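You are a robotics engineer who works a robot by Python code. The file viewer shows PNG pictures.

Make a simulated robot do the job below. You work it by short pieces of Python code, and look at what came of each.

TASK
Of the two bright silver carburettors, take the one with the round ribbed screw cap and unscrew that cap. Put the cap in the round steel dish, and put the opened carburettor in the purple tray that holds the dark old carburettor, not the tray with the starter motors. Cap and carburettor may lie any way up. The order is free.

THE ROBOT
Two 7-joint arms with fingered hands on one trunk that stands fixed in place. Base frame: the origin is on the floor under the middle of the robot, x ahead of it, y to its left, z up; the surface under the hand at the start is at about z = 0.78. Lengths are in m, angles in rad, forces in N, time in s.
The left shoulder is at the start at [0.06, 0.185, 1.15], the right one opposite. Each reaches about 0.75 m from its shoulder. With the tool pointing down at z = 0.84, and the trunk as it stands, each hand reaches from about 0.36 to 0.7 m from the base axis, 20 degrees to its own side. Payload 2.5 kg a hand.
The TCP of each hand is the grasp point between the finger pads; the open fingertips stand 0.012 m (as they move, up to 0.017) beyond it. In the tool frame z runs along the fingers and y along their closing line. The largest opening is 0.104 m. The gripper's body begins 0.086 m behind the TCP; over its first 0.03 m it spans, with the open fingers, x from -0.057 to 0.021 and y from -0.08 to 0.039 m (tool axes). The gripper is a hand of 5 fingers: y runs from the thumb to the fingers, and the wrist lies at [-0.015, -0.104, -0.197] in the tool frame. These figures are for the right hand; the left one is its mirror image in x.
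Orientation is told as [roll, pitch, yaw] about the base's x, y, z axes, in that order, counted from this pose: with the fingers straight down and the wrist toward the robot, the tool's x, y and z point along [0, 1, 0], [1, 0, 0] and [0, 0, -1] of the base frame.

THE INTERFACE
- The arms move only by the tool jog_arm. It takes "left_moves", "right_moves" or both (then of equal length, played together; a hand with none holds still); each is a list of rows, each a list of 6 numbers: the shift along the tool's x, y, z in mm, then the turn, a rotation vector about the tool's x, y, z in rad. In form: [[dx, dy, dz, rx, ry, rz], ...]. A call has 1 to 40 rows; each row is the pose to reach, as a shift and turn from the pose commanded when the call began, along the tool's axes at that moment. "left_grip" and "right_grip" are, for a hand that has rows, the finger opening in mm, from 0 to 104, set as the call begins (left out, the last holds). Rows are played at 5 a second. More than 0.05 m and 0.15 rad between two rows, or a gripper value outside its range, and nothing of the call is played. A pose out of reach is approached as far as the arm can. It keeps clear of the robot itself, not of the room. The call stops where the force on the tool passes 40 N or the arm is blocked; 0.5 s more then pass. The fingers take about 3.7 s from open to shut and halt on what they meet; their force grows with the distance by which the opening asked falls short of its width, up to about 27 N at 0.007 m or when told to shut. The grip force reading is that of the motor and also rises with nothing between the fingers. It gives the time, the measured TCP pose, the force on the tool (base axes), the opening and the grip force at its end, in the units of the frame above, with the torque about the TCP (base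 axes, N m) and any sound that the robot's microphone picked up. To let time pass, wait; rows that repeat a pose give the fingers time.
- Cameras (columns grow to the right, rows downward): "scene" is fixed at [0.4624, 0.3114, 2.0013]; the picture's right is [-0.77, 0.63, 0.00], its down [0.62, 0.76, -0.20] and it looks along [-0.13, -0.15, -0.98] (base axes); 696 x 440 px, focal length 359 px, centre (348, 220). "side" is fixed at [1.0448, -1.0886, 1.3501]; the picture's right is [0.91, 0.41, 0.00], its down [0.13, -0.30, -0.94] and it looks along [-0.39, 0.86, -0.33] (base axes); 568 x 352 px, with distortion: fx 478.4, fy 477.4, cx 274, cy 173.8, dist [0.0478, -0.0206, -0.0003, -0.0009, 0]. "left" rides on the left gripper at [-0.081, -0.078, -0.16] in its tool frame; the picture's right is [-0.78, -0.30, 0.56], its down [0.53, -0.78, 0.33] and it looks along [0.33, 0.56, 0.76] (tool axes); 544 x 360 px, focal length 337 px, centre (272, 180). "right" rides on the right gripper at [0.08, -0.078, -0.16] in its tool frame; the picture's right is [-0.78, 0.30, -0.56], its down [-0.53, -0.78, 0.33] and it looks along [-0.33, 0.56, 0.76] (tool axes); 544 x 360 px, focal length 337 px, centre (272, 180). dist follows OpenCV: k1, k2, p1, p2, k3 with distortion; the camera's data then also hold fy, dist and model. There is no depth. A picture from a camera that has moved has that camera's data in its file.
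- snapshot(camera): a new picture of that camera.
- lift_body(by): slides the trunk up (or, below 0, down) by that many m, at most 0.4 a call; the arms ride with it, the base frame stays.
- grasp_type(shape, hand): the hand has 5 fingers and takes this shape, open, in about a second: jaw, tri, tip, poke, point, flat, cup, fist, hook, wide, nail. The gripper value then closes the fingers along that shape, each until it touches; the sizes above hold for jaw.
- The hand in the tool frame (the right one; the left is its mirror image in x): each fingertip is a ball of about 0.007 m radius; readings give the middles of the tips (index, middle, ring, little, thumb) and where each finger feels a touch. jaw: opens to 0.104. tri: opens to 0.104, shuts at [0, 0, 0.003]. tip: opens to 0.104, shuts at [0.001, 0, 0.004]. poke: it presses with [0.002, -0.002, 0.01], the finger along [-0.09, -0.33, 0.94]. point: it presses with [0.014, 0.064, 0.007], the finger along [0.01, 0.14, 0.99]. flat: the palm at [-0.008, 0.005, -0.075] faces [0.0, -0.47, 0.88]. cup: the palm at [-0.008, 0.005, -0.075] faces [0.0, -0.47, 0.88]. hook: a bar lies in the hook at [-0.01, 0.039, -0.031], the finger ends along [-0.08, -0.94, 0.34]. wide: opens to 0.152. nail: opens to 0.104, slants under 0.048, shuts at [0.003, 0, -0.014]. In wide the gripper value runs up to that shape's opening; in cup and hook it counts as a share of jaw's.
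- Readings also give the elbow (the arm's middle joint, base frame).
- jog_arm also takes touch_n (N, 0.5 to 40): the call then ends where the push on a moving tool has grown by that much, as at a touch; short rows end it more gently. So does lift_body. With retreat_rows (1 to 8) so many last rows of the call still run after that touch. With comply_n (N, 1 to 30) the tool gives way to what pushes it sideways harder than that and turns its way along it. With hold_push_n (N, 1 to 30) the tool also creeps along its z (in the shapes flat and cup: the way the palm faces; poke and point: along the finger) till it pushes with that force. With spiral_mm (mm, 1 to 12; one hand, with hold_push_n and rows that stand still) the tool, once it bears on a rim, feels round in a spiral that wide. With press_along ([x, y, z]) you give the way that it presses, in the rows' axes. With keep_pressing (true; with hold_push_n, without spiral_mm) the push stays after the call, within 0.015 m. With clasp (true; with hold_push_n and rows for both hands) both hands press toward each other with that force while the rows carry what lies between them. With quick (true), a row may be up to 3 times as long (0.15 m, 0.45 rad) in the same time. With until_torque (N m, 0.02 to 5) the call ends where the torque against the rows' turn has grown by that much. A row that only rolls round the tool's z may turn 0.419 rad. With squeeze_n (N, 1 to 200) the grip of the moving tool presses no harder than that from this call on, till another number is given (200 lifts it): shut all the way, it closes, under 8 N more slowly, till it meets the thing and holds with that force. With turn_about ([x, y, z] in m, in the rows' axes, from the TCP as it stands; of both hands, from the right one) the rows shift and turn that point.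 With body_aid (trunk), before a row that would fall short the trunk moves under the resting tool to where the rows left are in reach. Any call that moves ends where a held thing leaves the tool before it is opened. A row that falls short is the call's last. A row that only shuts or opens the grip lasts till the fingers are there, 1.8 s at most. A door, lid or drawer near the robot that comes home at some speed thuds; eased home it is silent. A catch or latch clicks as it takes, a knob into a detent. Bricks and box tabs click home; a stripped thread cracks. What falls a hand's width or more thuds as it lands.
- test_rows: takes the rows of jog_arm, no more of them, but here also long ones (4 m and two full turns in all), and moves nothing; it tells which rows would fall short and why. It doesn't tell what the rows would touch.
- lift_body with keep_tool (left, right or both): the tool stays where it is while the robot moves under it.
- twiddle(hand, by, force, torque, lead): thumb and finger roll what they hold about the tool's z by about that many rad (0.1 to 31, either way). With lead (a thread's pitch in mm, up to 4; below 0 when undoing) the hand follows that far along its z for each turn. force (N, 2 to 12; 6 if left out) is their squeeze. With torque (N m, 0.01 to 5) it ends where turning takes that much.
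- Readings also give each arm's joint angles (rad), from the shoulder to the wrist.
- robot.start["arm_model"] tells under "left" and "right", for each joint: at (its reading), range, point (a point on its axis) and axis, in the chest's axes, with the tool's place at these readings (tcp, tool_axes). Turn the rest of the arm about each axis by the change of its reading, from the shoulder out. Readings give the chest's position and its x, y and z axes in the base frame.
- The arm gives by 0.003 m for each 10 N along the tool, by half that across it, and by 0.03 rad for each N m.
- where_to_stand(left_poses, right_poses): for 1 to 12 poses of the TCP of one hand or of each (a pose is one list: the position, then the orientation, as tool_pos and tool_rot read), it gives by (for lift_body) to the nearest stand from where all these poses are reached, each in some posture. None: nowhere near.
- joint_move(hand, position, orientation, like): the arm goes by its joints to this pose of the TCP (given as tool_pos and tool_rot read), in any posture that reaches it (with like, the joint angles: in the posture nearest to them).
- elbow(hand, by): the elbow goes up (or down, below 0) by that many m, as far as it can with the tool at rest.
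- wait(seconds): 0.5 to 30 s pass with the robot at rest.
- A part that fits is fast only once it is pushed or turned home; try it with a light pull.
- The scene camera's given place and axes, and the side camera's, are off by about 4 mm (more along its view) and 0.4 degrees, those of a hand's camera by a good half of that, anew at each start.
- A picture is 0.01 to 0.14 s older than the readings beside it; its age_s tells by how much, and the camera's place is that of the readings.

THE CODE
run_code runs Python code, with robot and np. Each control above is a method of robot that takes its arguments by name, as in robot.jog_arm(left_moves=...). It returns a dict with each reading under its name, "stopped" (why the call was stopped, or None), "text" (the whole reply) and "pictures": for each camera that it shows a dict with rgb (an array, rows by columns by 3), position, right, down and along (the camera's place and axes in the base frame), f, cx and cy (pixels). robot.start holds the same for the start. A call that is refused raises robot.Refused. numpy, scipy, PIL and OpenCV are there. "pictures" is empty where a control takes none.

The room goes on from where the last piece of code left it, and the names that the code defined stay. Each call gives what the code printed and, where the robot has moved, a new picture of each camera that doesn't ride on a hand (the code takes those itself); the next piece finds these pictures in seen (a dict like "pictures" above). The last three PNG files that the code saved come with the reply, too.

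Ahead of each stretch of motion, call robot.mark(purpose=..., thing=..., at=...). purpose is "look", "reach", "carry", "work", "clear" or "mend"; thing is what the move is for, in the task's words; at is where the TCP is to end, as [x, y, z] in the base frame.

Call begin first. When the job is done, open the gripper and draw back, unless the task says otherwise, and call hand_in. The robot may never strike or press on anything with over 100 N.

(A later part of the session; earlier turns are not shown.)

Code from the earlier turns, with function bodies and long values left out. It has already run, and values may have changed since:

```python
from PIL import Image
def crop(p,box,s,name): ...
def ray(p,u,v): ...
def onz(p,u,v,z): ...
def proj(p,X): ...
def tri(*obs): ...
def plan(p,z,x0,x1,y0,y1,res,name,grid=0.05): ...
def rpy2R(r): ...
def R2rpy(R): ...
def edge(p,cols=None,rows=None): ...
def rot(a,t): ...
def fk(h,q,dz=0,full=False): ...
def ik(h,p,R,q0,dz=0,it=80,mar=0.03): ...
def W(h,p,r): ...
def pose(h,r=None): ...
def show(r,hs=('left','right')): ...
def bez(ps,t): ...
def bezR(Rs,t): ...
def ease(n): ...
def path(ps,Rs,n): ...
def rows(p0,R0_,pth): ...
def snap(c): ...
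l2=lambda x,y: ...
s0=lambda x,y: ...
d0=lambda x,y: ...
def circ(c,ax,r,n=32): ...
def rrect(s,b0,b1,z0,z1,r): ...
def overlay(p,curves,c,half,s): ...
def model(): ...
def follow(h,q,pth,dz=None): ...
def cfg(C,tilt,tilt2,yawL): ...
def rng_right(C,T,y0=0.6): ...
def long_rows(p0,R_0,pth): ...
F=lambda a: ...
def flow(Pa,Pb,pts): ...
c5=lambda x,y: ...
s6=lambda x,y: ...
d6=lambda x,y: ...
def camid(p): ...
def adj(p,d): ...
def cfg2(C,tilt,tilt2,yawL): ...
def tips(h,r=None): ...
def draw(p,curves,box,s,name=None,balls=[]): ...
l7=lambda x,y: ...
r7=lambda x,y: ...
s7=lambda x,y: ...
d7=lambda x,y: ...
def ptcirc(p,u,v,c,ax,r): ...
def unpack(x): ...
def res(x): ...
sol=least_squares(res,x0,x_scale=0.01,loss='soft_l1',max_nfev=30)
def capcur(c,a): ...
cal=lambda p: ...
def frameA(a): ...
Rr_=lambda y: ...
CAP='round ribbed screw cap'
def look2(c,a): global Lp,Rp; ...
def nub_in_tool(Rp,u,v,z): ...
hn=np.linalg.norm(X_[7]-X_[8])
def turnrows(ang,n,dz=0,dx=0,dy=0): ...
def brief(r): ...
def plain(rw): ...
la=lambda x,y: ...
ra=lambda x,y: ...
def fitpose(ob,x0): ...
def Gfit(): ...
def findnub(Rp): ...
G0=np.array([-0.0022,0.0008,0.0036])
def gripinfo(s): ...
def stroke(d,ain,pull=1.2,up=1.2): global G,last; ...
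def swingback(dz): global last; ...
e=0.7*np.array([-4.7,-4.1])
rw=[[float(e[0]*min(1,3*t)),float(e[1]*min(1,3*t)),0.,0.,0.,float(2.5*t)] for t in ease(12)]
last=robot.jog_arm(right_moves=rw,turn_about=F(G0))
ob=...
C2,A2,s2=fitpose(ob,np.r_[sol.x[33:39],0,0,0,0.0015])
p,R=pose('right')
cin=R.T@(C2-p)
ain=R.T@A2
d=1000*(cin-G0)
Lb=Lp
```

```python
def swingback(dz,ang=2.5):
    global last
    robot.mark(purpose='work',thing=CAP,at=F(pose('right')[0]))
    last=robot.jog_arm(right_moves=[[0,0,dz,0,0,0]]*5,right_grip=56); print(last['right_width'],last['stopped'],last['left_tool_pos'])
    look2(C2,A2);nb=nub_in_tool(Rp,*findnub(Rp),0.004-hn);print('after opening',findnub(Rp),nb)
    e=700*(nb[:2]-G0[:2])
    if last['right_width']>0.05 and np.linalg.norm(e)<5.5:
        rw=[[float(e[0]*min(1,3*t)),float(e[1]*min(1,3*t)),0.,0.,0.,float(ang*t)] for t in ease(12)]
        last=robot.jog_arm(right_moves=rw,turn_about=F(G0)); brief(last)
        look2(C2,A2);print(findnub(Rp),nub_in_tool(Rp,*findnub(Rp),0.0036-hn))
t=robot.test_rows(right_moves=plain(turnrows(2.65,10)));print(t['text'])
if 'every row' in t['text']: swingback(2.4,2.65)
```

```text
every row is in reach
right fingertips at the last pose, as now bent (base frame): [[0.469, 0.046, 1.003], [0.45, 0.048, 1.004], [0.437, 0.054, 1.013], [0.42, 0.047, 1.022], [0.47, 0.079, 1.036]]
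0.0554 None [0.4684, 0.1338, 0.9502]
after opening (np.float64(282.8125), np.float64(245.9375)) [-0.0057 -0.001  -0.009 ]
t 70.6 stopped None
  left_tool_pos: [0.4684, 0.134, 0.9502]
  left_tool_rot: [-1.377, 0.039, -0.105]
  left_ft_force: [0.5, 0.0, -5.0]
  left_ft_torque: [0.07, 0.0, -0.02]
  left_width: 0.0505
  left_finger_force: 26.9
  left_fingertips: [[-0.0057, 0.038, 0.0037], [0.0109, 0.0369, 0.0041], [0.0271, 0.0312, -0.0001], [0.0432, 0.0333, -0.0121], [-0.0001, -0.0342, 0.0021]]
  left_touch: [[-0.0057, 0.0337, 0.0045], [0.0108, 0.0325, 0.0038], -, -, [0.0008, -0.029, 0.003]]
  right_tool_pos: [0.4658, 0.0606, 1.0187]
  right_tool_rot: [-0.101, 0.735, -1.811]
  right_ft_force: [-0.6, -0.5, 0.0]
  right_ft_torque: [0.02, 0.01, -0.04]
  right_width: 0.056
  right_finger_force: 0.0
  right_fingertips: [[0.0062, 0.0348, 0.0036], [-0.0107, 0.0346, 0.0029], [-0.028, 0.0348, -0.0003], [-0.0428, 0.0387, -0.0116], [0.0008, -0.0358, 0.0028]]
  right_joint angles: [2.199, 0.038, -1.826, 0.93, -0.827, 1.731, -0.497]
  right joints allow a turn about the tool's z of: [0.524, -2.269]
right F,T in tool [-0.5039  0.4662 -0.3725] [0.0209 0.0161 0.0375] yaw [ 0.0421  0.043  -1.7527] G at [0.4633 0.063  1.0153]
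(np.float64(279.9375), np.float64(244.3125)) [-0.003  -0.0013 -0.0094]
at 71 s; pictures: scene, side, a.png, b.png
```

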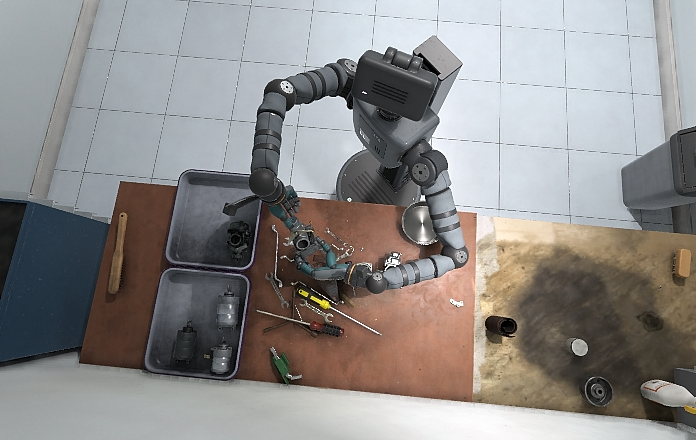

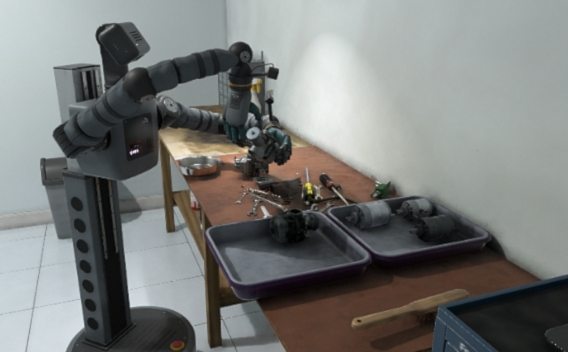

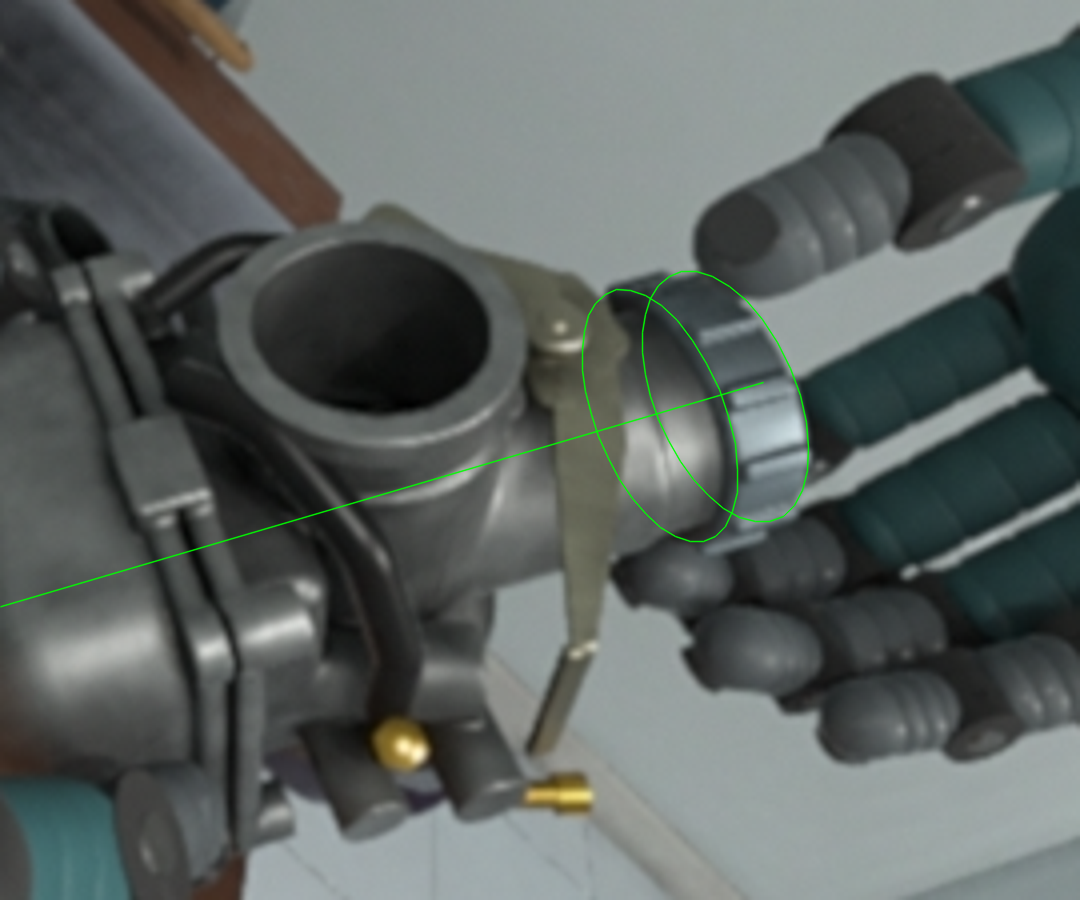

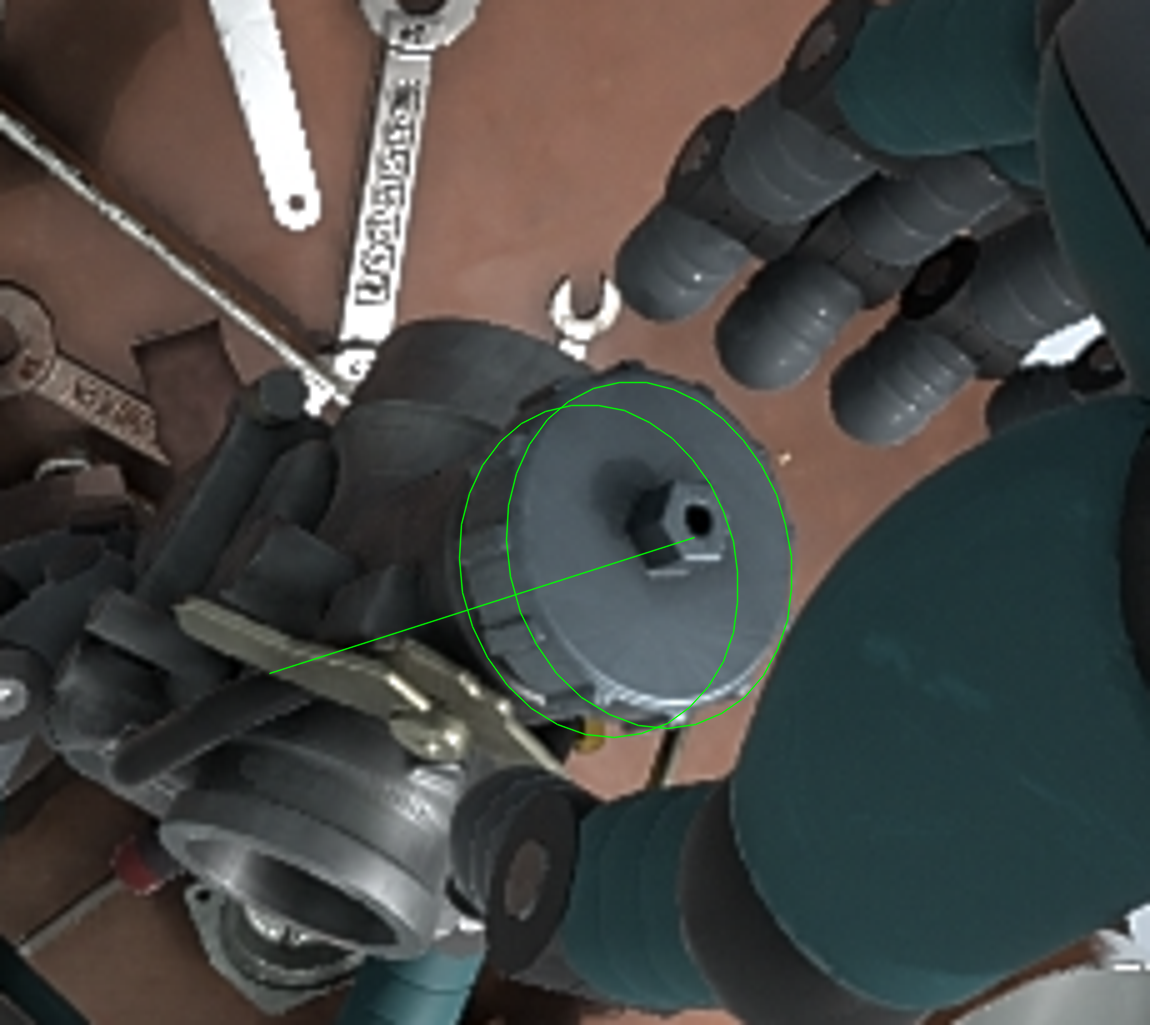

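```python
ob={'bore':[la(371,328),ra(292,888)],'pivot':[la(560,324),ra(430,735)],'ltip':[la(582,651)],'brass2':[la(402,744)],'btip':[la(591,795)],'boss1':[la(374,821)],'boss2':[la(492,799)],'nub':[ra(699,520)]}
C2,A2,s2=fitpose(ob,np.r_[sol.x[33:39],0,0,0,0.0019]);print(C2,A2,s2.x[6:],np.sqrt(np.mean(s2.fun**2)));gripinfo(s2)
p,R=pose('right');cin=R.T@(C2-p);ain=R.T@A2;print('cap in tool',cin,ain)
d=1000*(cin-G0);print(d)
Lb=Lp
if np.abs(d).max()<6:
    stroke(d,ain,pull=2.8,up=0.5)
    if 'right_mean force' in last: print('axial',np.array(last['right_mean force'])@A2,(np.array(last['left_mean force'])+[0,0,4.2])@A2)
    Image.fromarray(np.hstack([draw(Lb,[],(390,150,470,245),8),draw(Lp,[],(390,150,470,245),8)])).save('c.png')
```

```text
[0.463  0.0646 1.0163] [-0.0746 -0.6795  0.7299] [-0.0001 -0.0001 -0.      0.0018] 0.8726426223352362
left tips in carb frame (b,s,z)
 [[ 0.0356  0.0348  0.0057]
 [ 0.0354  0.0485 -0.0037]
 [ 0.03    0.0642 -0.0098]
 [ 0.0313  0.0842 -0.0083]
 [-0.0358  0.0382 -0.0057]]
cap in tool [-0.0032 -0.0008  0.0043] [-0.0117  0.0133 -0.9998]
[-1.023  -1.5888  0.6552]
grip None 0.0306 27.4 [-0.0019  0.0023  0.004 ] [-0.07, 0.28, -0.15] [[0.0062, 0.0244, 0.0048], [-0.011, 0.024, 0.0036], [-0.027, 0.0184, -0.0004], [-0.0426, 0.0199, -0.0114], [-0.0005, -0.0212, 0.0024]]
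t 76.0 stopped None
  left_tool_pos: [0.4681, 0.1316, 0.9516]
  left_tool_rot: [-1.38, 0.037, -0.107]
  left_ft_force: [-2.7, -3.7, -1.0]
  left_mean force: [-2.13, -3.88, -1.8]
  left_ft_torque: [0.08, -0.09, -0.06]
  left_width: 0.0503
  left_finger_force: 26.8
  left_fingertips: [[-0.0057, 0.038, 0.0037], [0.0109, 0.0369, 0.0041], [0.0271, 0.0312, -0.0001], [0.0432, 0.0333, -0.0121], [-0.0008, -0.0339, 0.0032]]
  left_touch: [[-0.0073, 0.0341, 0.0046], [0.0105, 0.0323, 0.0034], -, -, [-0.0011, -0.0289, 0.0035]]
  right_tool_pos: [0.4601, 0.0612, 1.0201]
  right_tool_rot: [0.546, -0.532, 0.584]
  right_ft_force: [2.3, 3.5, -3.3]
  right_mean force: [1.88, 3.59, -2.99]
  right_ft_torque: [0.06, -0.03, -0.03]
  right_width: 0.0283
  right_finger_force: 25.5
  right_fingertips: [[0.0062, 0.0244, 0.0048], [-0.0118, 0.0251, 0.0045], [-0.0279, 0.0179, -0.0002], [-0.0426, 0.0199, -0.0114], [-0.0009, -0.0216, 0.0016]]
  right_touch: [[0.0062, 0.0199, 0.004], [-0.0094, 0.0207, 0.003], -, -, [-0.002, -0.0176, 0.0029]]
  right_joint angles: [2.215, 0.703, -2.037, 1.927, -1.452, 0.115, -2.323]
  right joints allow a turn about the tool's z of: [0.0, 0.0]
right F,T in tool [-1.0789  1.6427  4.9566] [-0.0719  0.0137  0.0064] yaw [ 0.0439 -0.0384  0.7602] G at [0.4633 0.0634 1.017 ]
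axial -4.7619302956984155 4.546995177385008
at 76 s; pictures: scene, side, a.png, b.png, c.png
```

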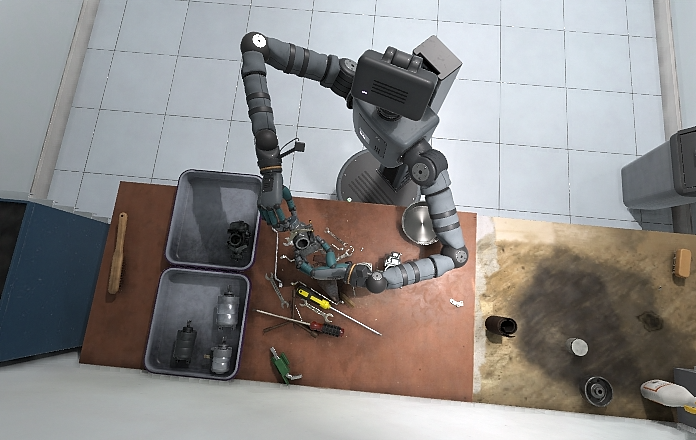

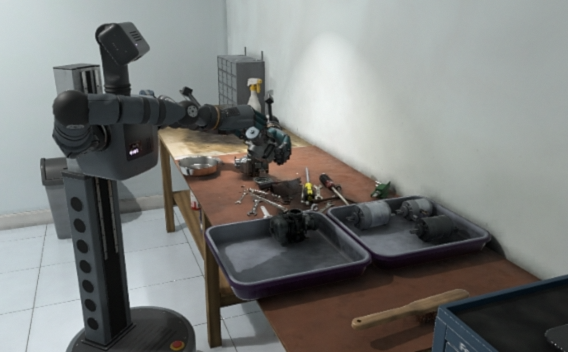

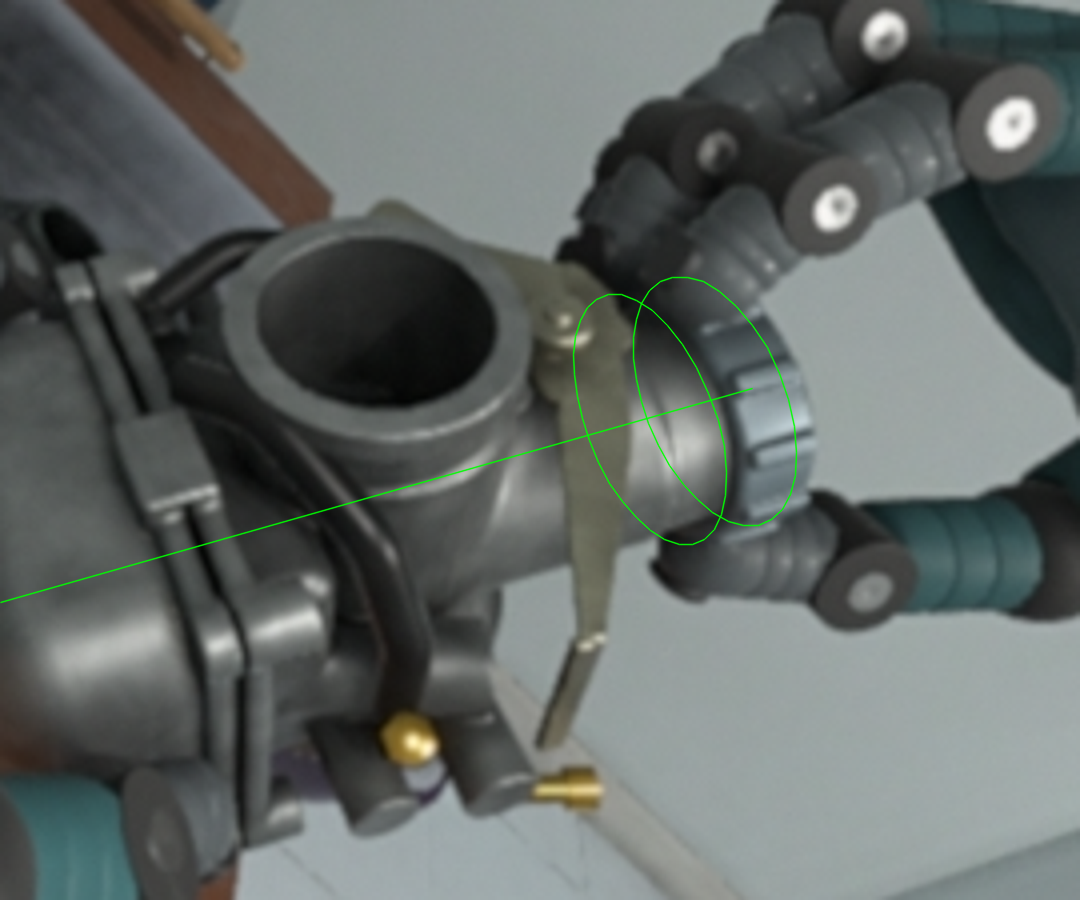

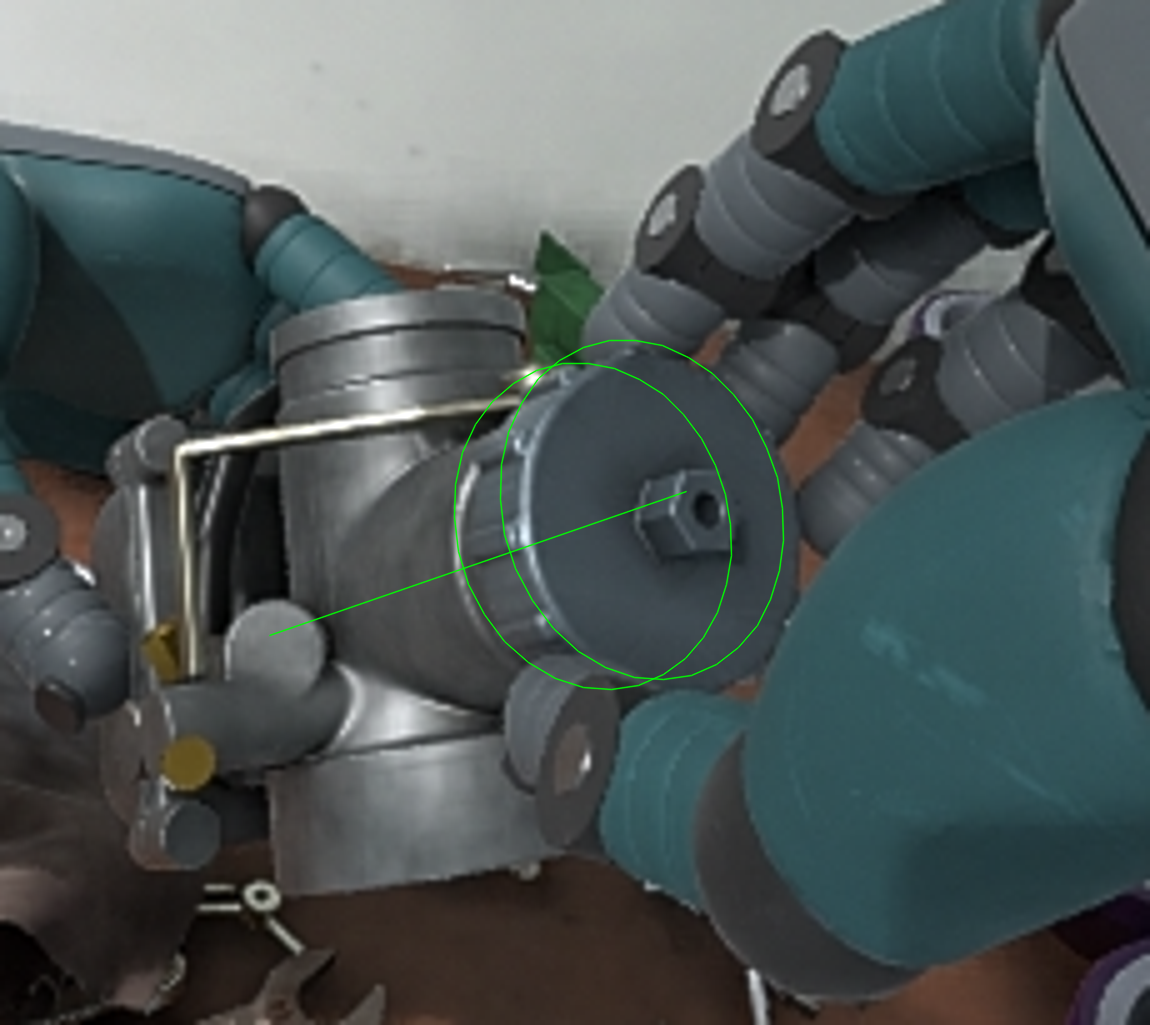

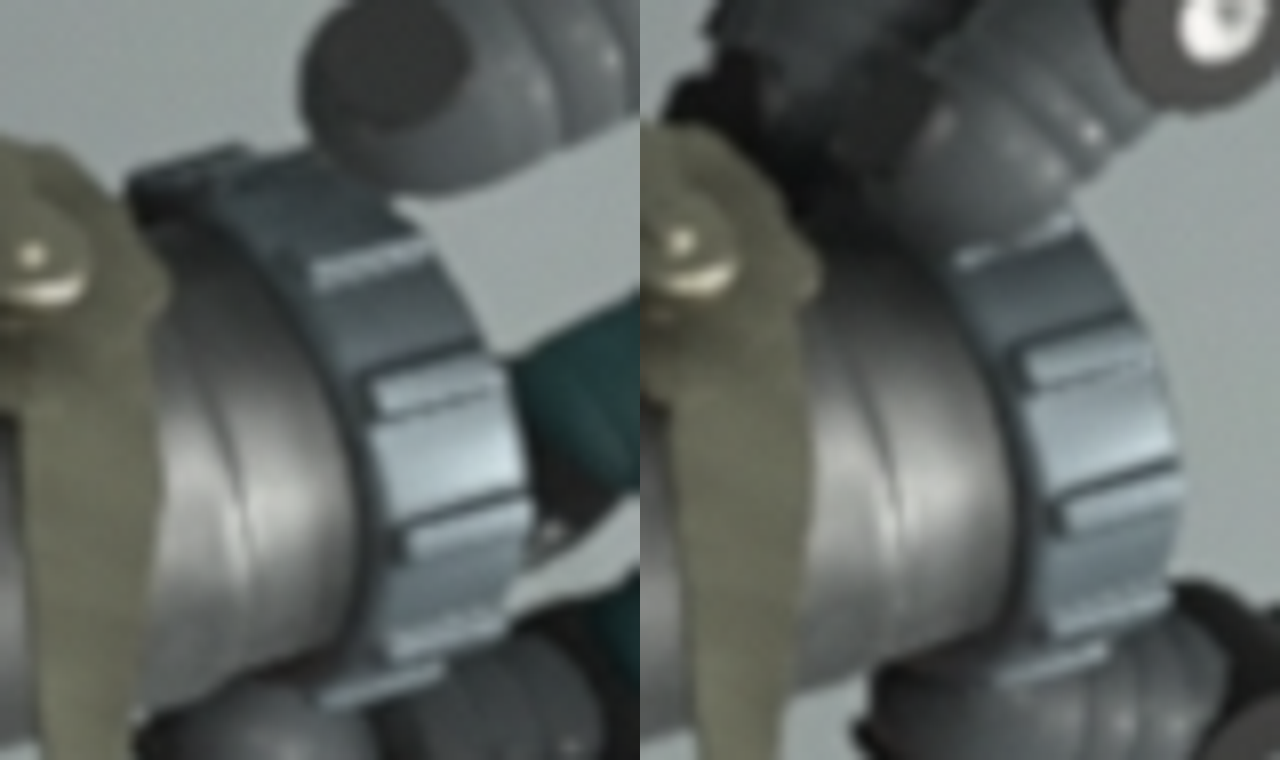

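```python
t=robot.test_rows(right_moves=plain(turnrows(2.6,10)));print(t['text'])
if 'every row' in t['text']: swingback(2.6,2.6)
```

```text
every row is in reach
right fingertips at the last pose, as now bent (base frame): [[0.466, 0.045, 1.002], [0.448, 0.048, 1.004], [0.434, 0.055, 1.013], [0.418, 0.049, 1.023], [0.47, 0.077, 1.035]]
0.0558 None [0.4696, 0.1336, 0.9509]
after opening (np.float64(282.1875), np.float64(244.5625)) [-0.0034 -0.0011 -0.009 ]
t 81.6 stopped None
  left_tool_pos: [0.4696, 0.1337, 0.9508]
  left_tool_rot: [-1.374, 0.042, -0.104]
  left_ft_force: [-0.2, -0.1, -3.9]
  left_ft_torque: [0.1, -0.04, 0.04]
  left_width: 0.0503
  left_finger_force: 26.9
  left_fingertips: [[-0.0057, 0.038, 0.0037], [0.0109, 0.0369, 0.0041], [0.0271, 0.0312, -0.0001], [0.0432, 0.0333, -0.0121], [-0.0003, -0.0337, 0.0023]]
  left_touch: [[-0.0067, 0.0344, 0.004], [0.0114, 0.0334, 0.0029], -, -, [-0.0002, -0.0284, 0.0033]]
  right_tool_pos: [0.4654, 0.0605, 1.0181]
  right_tool_rot: [-0.179, 0.728, -1.938]
  right_ft_force: [-0.5, -0.6, 0.5]
  right_ft_torque: [0.0, -0.03, -0.02]
  right_width: 0.0558
  right_finger_force: 0.1
  right_fingertips: [[0.0059, 0.0349, 0.0042], [-0.0114, 0.035, 0.0039], [-0.0266, 0.0355, 0.0003], [-0.0426, 0.0376, -0.0126], [-0.0005, -0.0358, 0.0028]]
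  right_joint angles: [2.161, 0.035, -1.777, 0.892, -0.836, 1.775, -0.421]
  right joints allow a turn about the tool's z of: [0.524, -2.443]
right F,T in tool [-0.4013  0.2194 -0.8067] [ 0.0099  0.0342 -0.0056] yaw [ 0.0513  0.0441 -1.8473] G at [0.4629 0.0625 1.0143]
(np.float64(278.9375), np.float64(242.8125)) [-0.0015  0.0003 -0.0094]
at 82 s; pictures: scene, side, a.png, b.png
```

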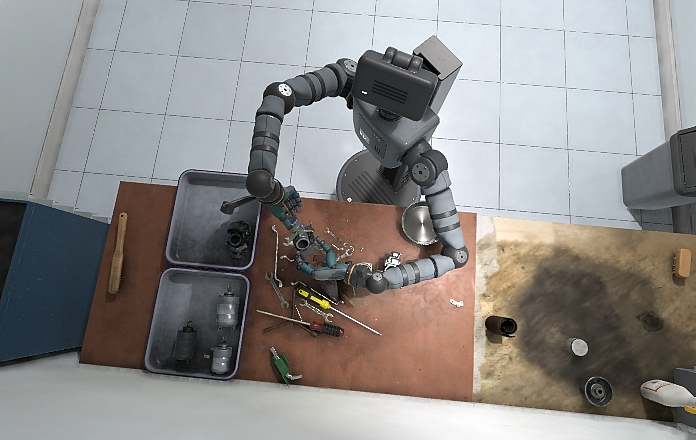

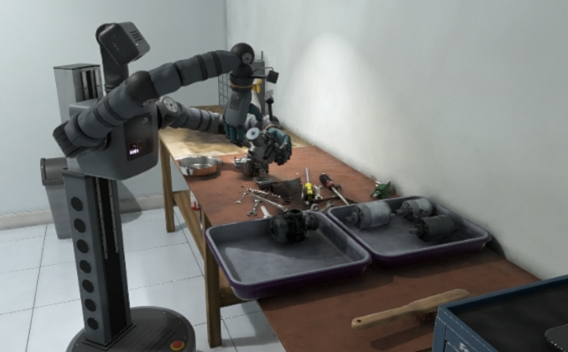

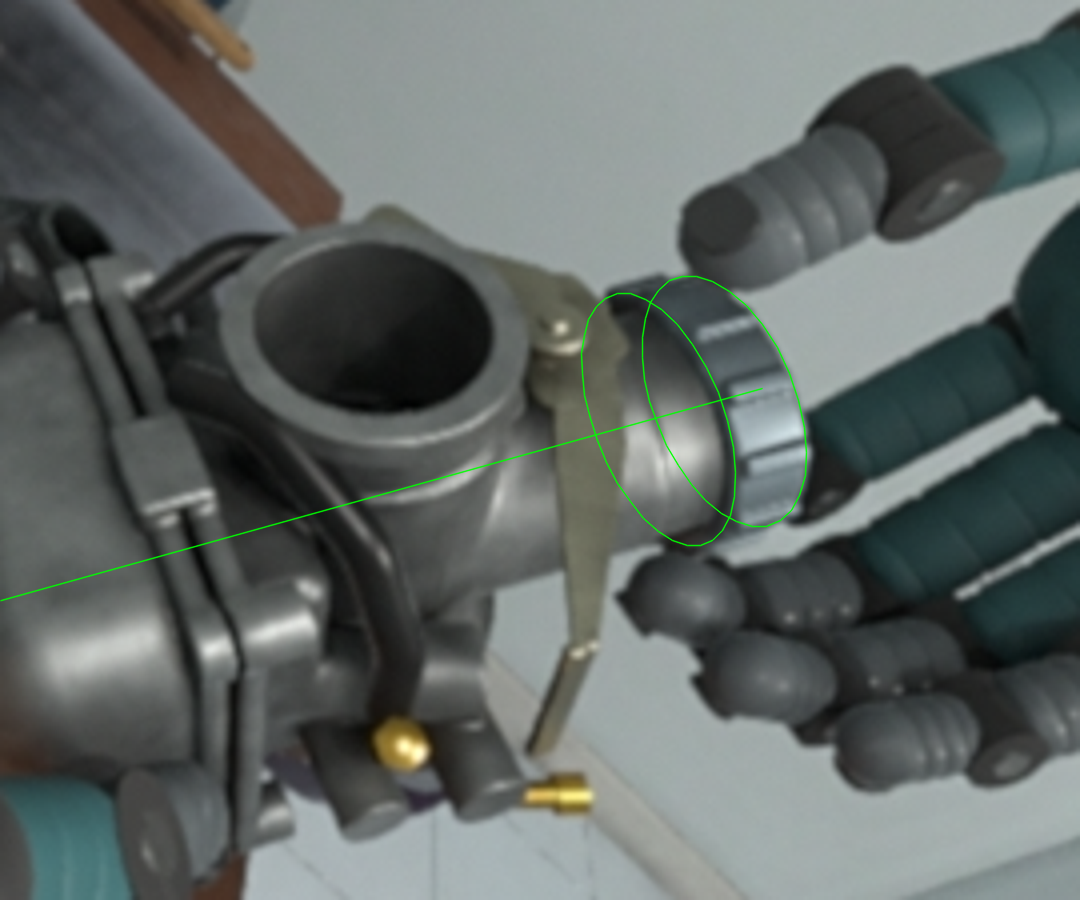

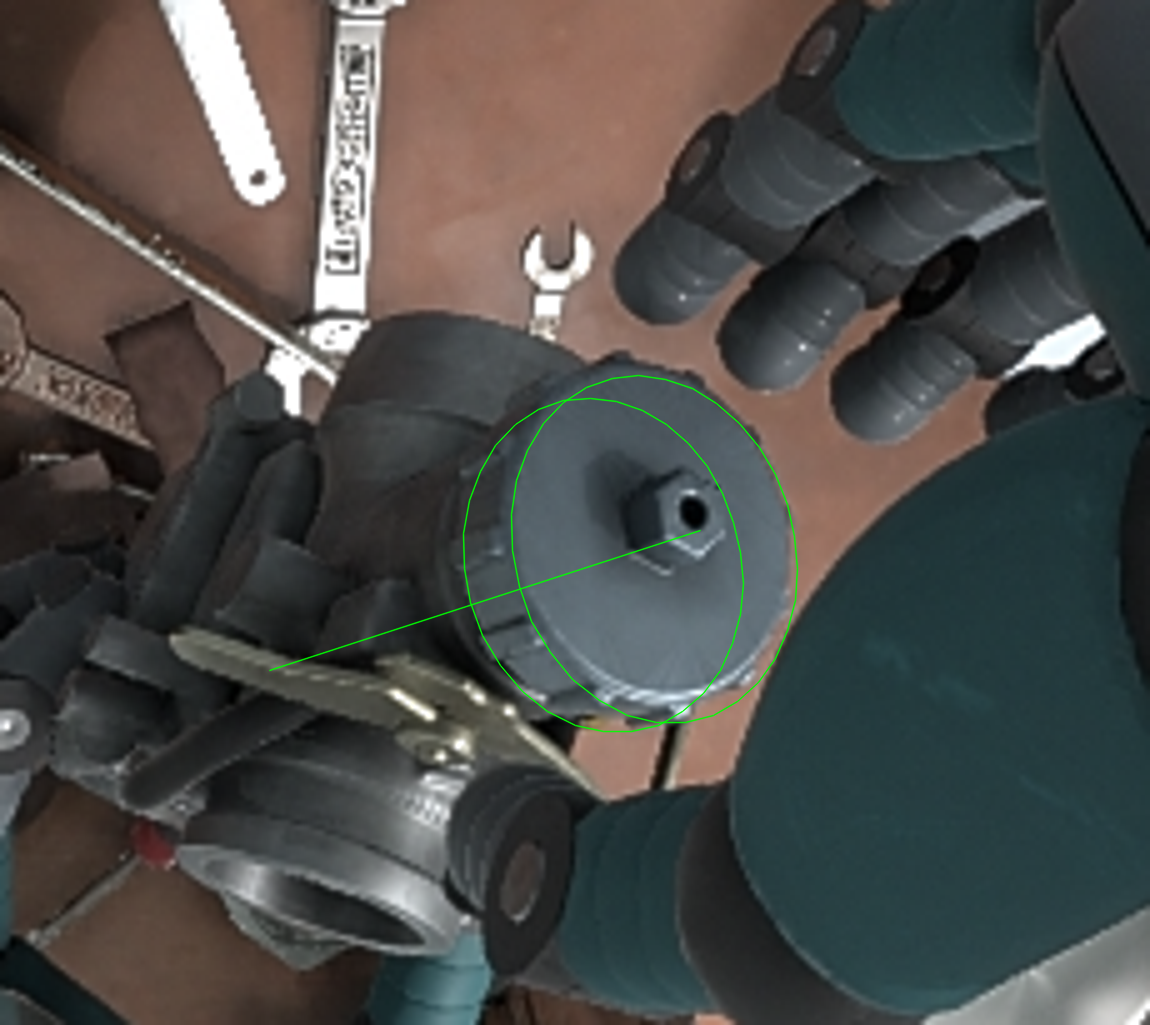

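```python
from scipy.ndimage import map_coordinates
def prof(p,u0,v0):
    t=np.arange(0,60,.1);g=p['rgb'].astype(float).mean(2)
    return t,np.mean([map_coordinates(g,[v0+k-0.28*t,u0+0.96*t],order=3) for k in (-2,-1,0,1,2)],0)
for p in (Lb,Lp):
    t,y=prof(p,408,215);dy=np.gradient(y)
    print([round(float(t[a+np.argmin(dy[a:b])]),2) for a,b in [(60,170),(180,320)]],round(float(t[220+np.argmin(y[220:340])]),2))
Image.fromarray(np.hstack([draw(Lb,[],(390,150,470,245),8),draw(Lp,[],(390,150,470,245),8)])).save('c.png')
ob={'bore':[la(373,328),ra(318,897)],'pivot':[la(560,324),ra(438,745)],'ltip':[la(582,651)],'brass2':[la(403,744)],'btip':[la(591,795)],'boss1':[la(374,821)],'boss2':[la(492,799)],'nub':[ra(694,513)]}
C2,A2,s2=fitpose(ob,np.r_[sol.x[33:39],0,0,0,0.0022]);print(C2,A2,s2.x[6:],np.sqrt(np.mean(s2.fun**2)));gripinfo(s2)
p,R=pose('right');cin=R.T@(C2-p);ain=R.T@A2;print('cap in tool',cin,ain)
```

```text
[11.1, 25.7] 27.2
[10.9, 26.2] 27.6
[0.4642 0.0628 1.0158] [-0.068  -0.6842  0.7261] [-0.0004 -0.0002  0.0002  0.0021] 0.7934355923693461
left tips in carb frame (b,s,z)
 [[ 0.0364  0.0347  0.0069]
 [ 0.0362  0.0484 -0.0026]
 [ 0.0308  0.0641 -0.0087]
 [ 0.0322  0.0842 -0.0072]
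 [-0.0346  0.0382 -0.0042]]
cap in tool [-0.0014  0.0003  0.0032] [ 0.0042  0.0118 -0.9999]
at 82 s; pictures: c.png
```

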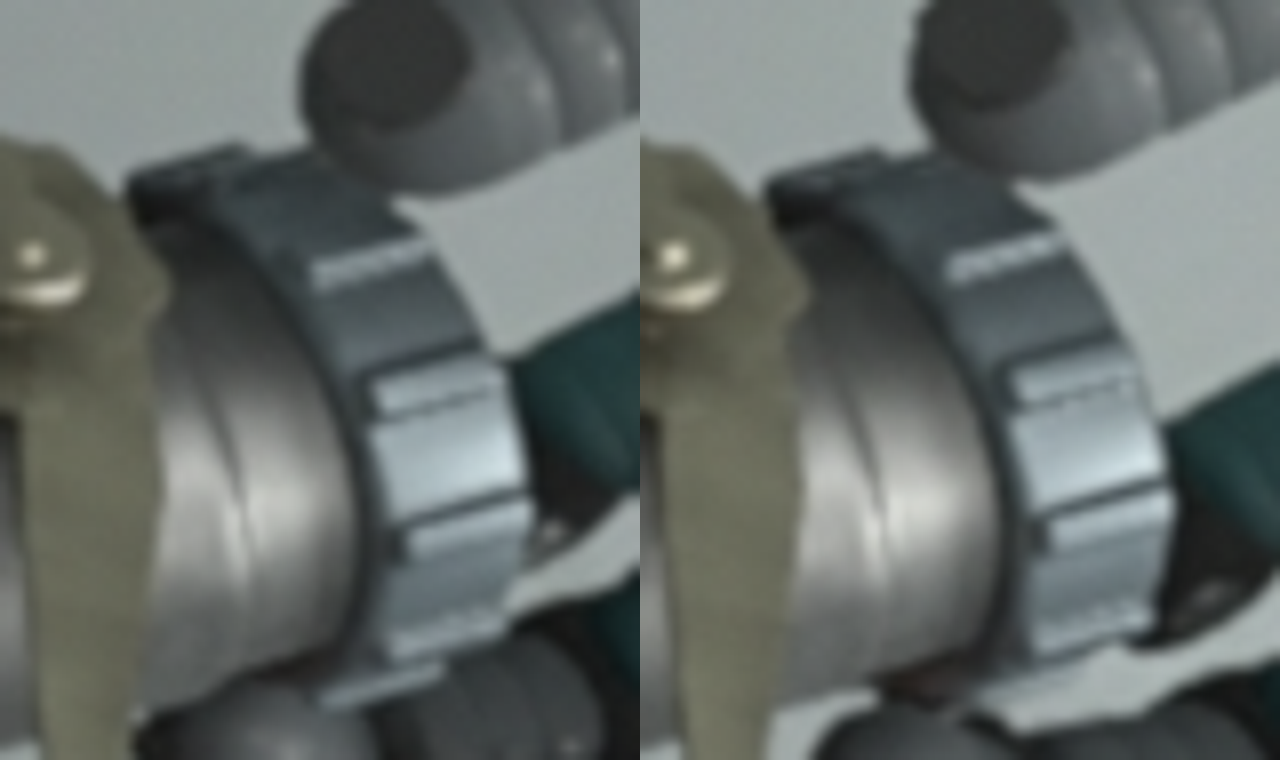

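```python
def dostroke():
    global Lb
    d=1000*(cin-G0);print(d);Lb=Lp
    if np.abs(d).max()<6:
        stroke(d,ain,pull=2.6,up=0.5)
        if 'right_mean force' in last: print('axial',np.array(last['right_mean force'])@A2,(np.array(last['left_mean force'])+[0,0,4.2])@A2)
        Image.fromarray(np.hstack([draw(Lb,[],(390,150,470,245),8),draw(Lp,[],(390,150,470,245),8)])).save('c.png')
dostroke()
```

```text
[ 0.7793 -0.5353 -0.3954]
grip None 0.0292 19.2 [-0.0042  0.0007  0.004 ] [0.18, 0.14, 0.05] [[0.0071, 0.0226, 0.0041], [-0.011, 0.0244, 0.0032], [-0.0276, 0.0162, 0.0007], [-0.0427, 0.0188, -0.0124], [0.0004, -0.0235, 0.0035]]
t 87.0 stopped None
  left_tool_pos: [0.4697, 0.1335, 0.9508]
  left_tool_rot: [-1.378, 0.034, -0.102]
  left_ft_force: [-2.5, -0.4, -4.6]
  left_mean force: [-2.02, -0.31, -3.8]
  left_ft_torque: [0.01, -0.13, -0.14]
  left_width: 0.0503
  left_finger_force: 27.1
  left_fingertips: [[-0.0058, 0.0373, 0.0039], [0.0109, 0.0369, 0.0041], [0.0271, 0.0312, -0.0001], [0.0432, 0.0333, -0.0121], [0.0, -0.0339, 0.0022]]
  left_touch: [[-0.0062, 0.0325, 0.0033], [0.0112, 0.0328, 0.0028], -, -, [0.0002, -0.0305, 0.0026]]
  right_tool_pos: [0.4581, 0.0611, 1.0239]
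  right_tool_rot: [0.613, -0.478, 0.476]
  right_ft_force: [2.6, 0.8, -1.7]
  right_mean force: [1.81, -0.08, -0.89]
  right_ft_torque: [0.0, -0.04, 0.01]
  right_width: 0.0285
  right_finger_force: 25.6
  right_fingertips: [[0.0058, 0.0228, 0.0036], [-0.011, 0.0244, 0.0032], [-0.0276, 0.0162, 0.0007], [-0.0427, 0.0188, -0.0124], [0.0004, -0.0235, 0.0035]]
  right_touch: [[0.0042, 0.0187, 0.004], [-0.0093, 0.0201, 0.0039], -, -, [-0.0008, -0.0185, 0.0032]]
  right_joint angles: [2.182, 0.716, -1.958, 1.963, -1.831, 0.23, -1.854]
  right joints allow a turn about the tool's z of: [2.967, 0.0]
right F,T in tool [-1.9699  1.5954  1.9657] [-0.0191 -0.0117 -0.0346] yaw [ 0.062  -0.0364  0.6518] G at [0.4614 0.0611 1.0187]
axial -0.714518612522387 0.6398525144260928
at 87 s; pictures: scene, side, a.png, b.png, c.png
```

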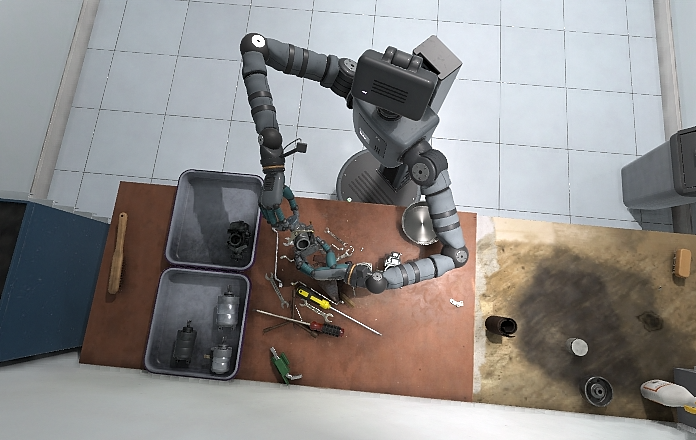

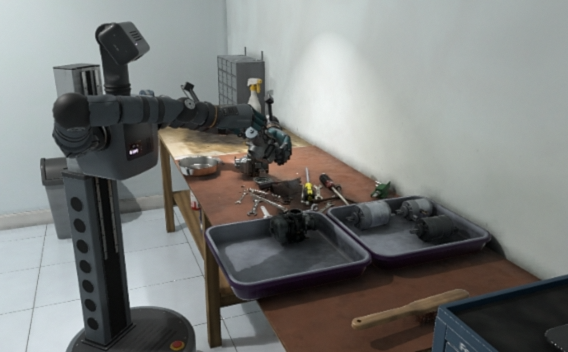

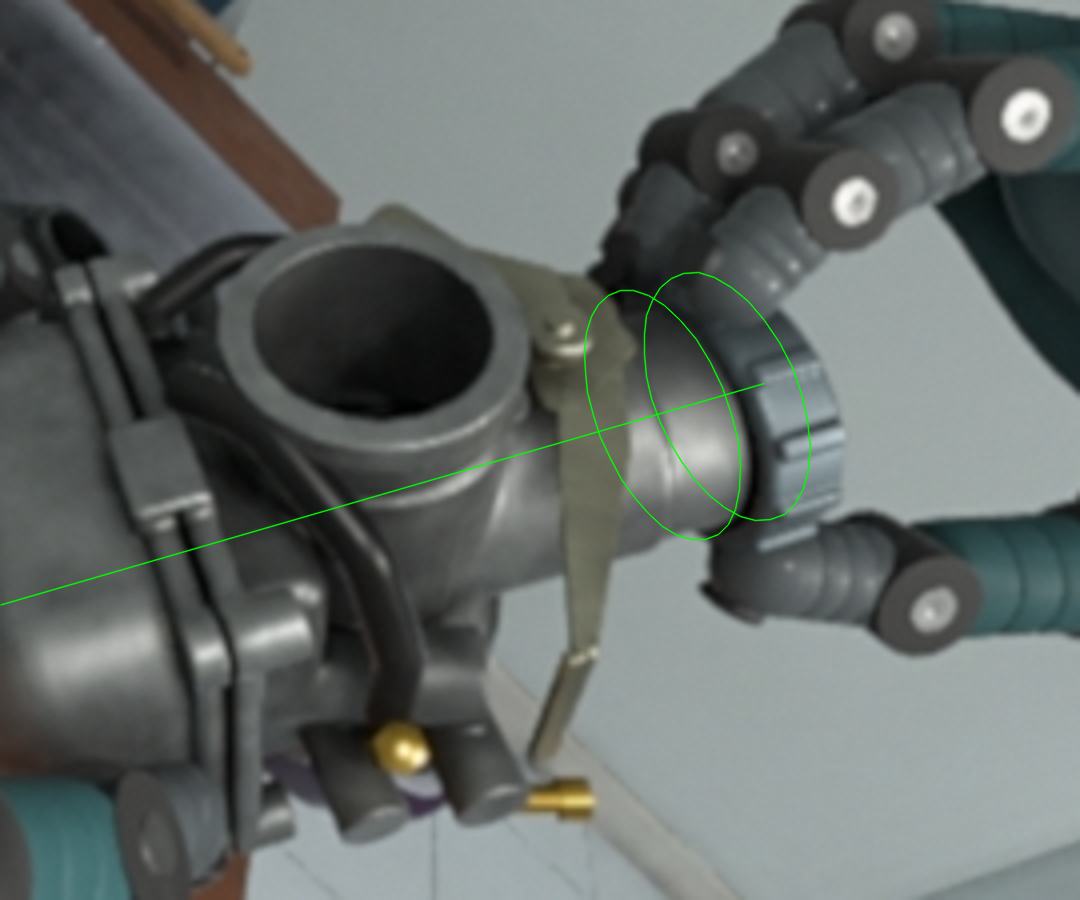

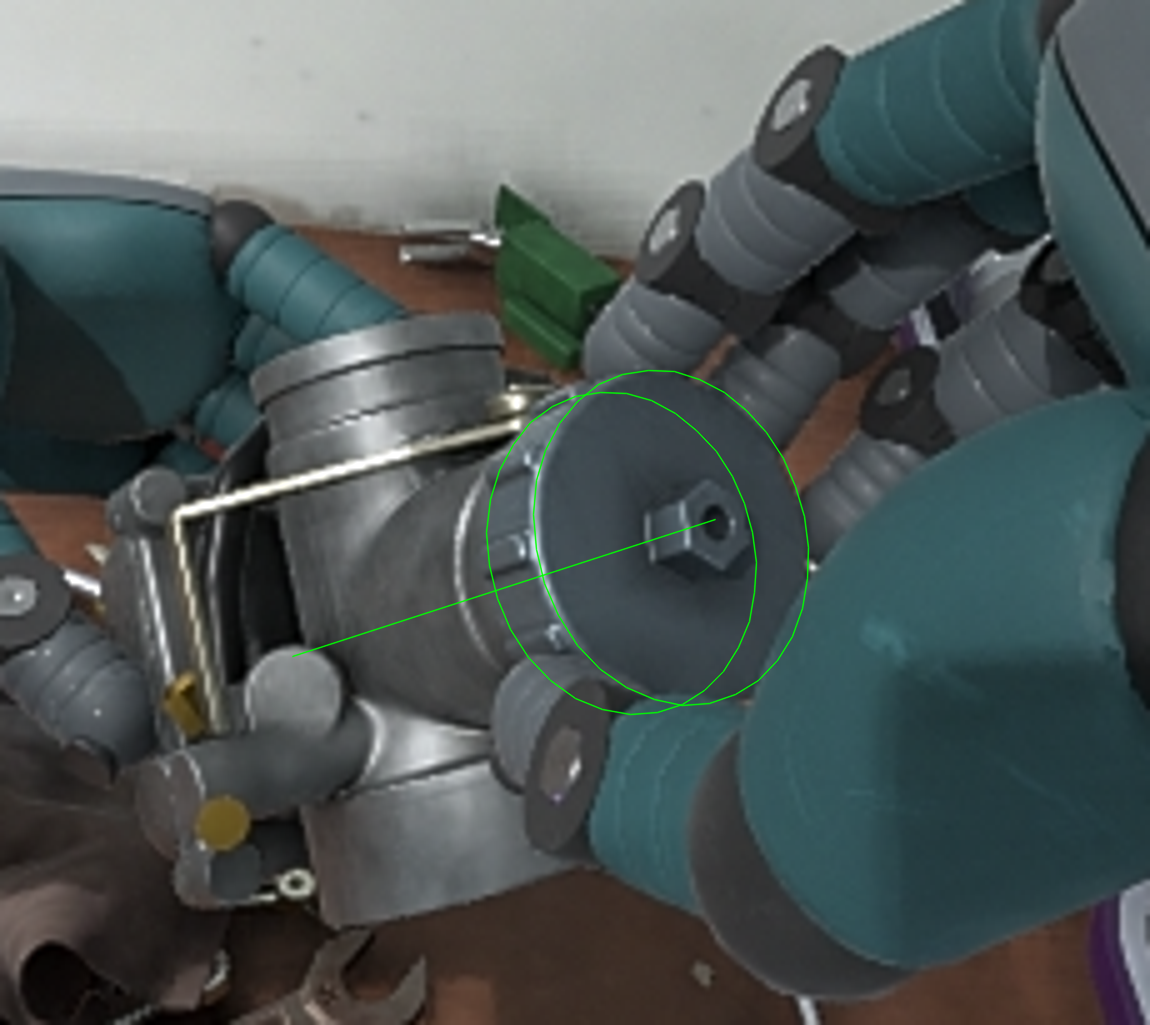

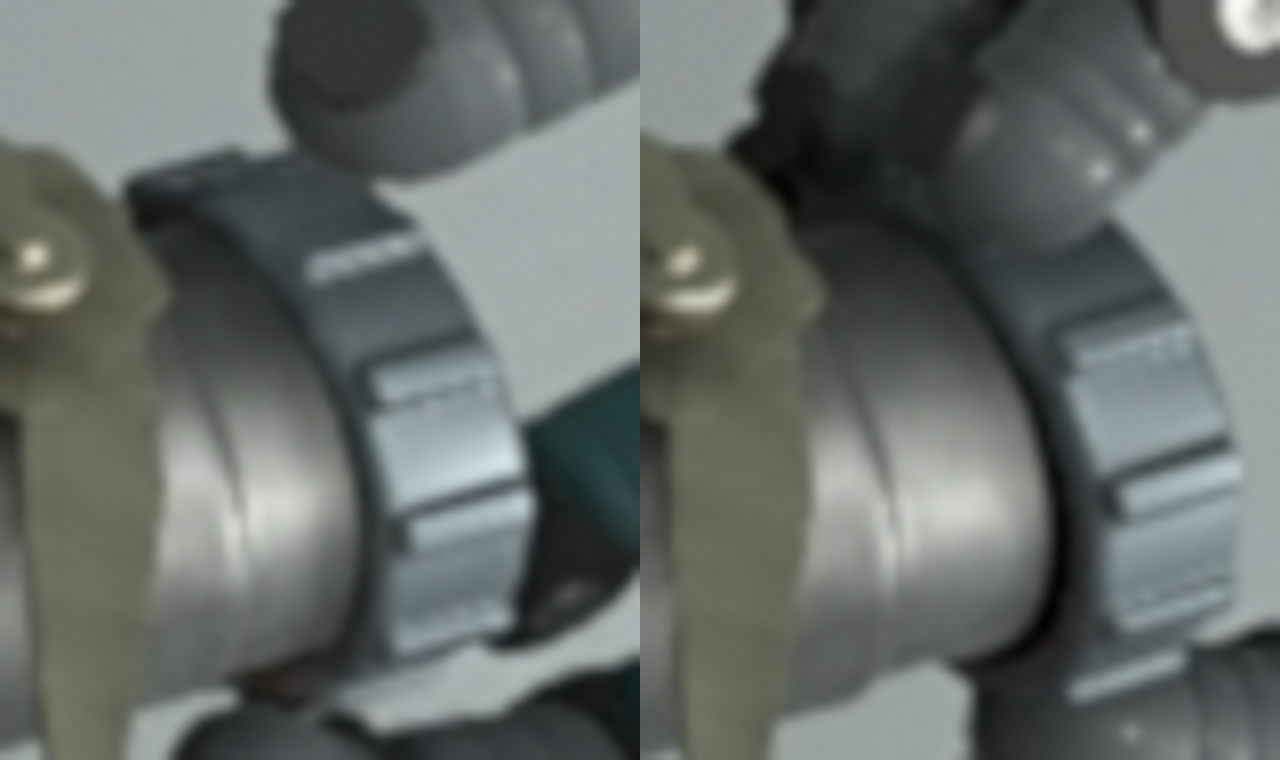

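```python
p,R=pose('right');sx=R.T@np.array([1.5,0,0])
rw=[[float(sx[0]),float(sx[1]),-z,0,0,0] for z in (2,6,11,16,21,26,30)]
robot.mark(purpose='work',thing=CAP,at=F(p-0.03*R[:,2]))
last=robot.jog_arm(right_moves=rw,touch_n=4); brief(last)
Lp=snap('left');Rp=snap('right');Rp['isR']=True
crop(Lp,(0,0,544,360),2,'a.png');draw(Lp,[],(254,100,524,325),4,'b.png');draw(Rp,[],(140,140,370,345),5,'c.png')
```

```text
t 89.4 stopped None
  left_tool_pos: [0.4701, 0.1338, 0.9506]
  left_tool_rot: [-1.375, 0.038, -0.098]
  left_ft_force: [-0.3, 0.3, -4.0]
  left_ft_torque: [0.07, 0.01, 0.03]
  left_width: 0.0501
  left_finger_force: 26.8
  left_fingertips: [[-0.0046, 0.0385, 0.0038], [0.0125, 0.0368, 0.0037], [0.0271, 0.0312, -0.0001], [0.0432, 0.0333, -0.0121], [0.0, -0.0339, 0.0022]]
  left_touch: [[-0.0064, 0.0344, 0.0041], [0.0111, 0.0335, 0.0042], -, -, [-0.0005, -0.0288, 0.0039]]
  right_tool_pos: [0.4563, 0.0417, 1.0457]
  right_tool_rot: [0.613, -0.478, 0.476]
  right_ft_force: [0.0, 0.8, 0.3]
  right_ft_torque: [-0.02, 0.01, 0.01]
  right_width: 0.0309
  right_finger_force: 18.7
  right_fingertips: [[0.0064, 0.0228, 0.0036], [-0.0113, 0.023, 0.0044], [-0.0276, 0.0162, 0.0007], [-0.0427, 0.0188, -0.0124], [0.0002, -0.0241, 0.0031]]
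  right_touch: [[0.0035, 0.0189, 0.0039], [-0.0091, 0.0196, 0.0044], -, -, [-0.001, -0.0198, 0.0029]]
  right_joint angles: [2.239, 0.777, -1.953, 1.95, -1.443, 0.26, -2.222]
  right joints allow a turn about the tool's z of: [0.0, 0.0]
right F,T in tool [0.6378 0.4635 0.3291] [ 0.0234 -0.0071 -0.0018] yaw [ 0.062  -0.0364  0.6518] G at [0.4596 0.0417 1.0405]
at 89 s; pictures: scene, side, a.png, b.png, c.png
```

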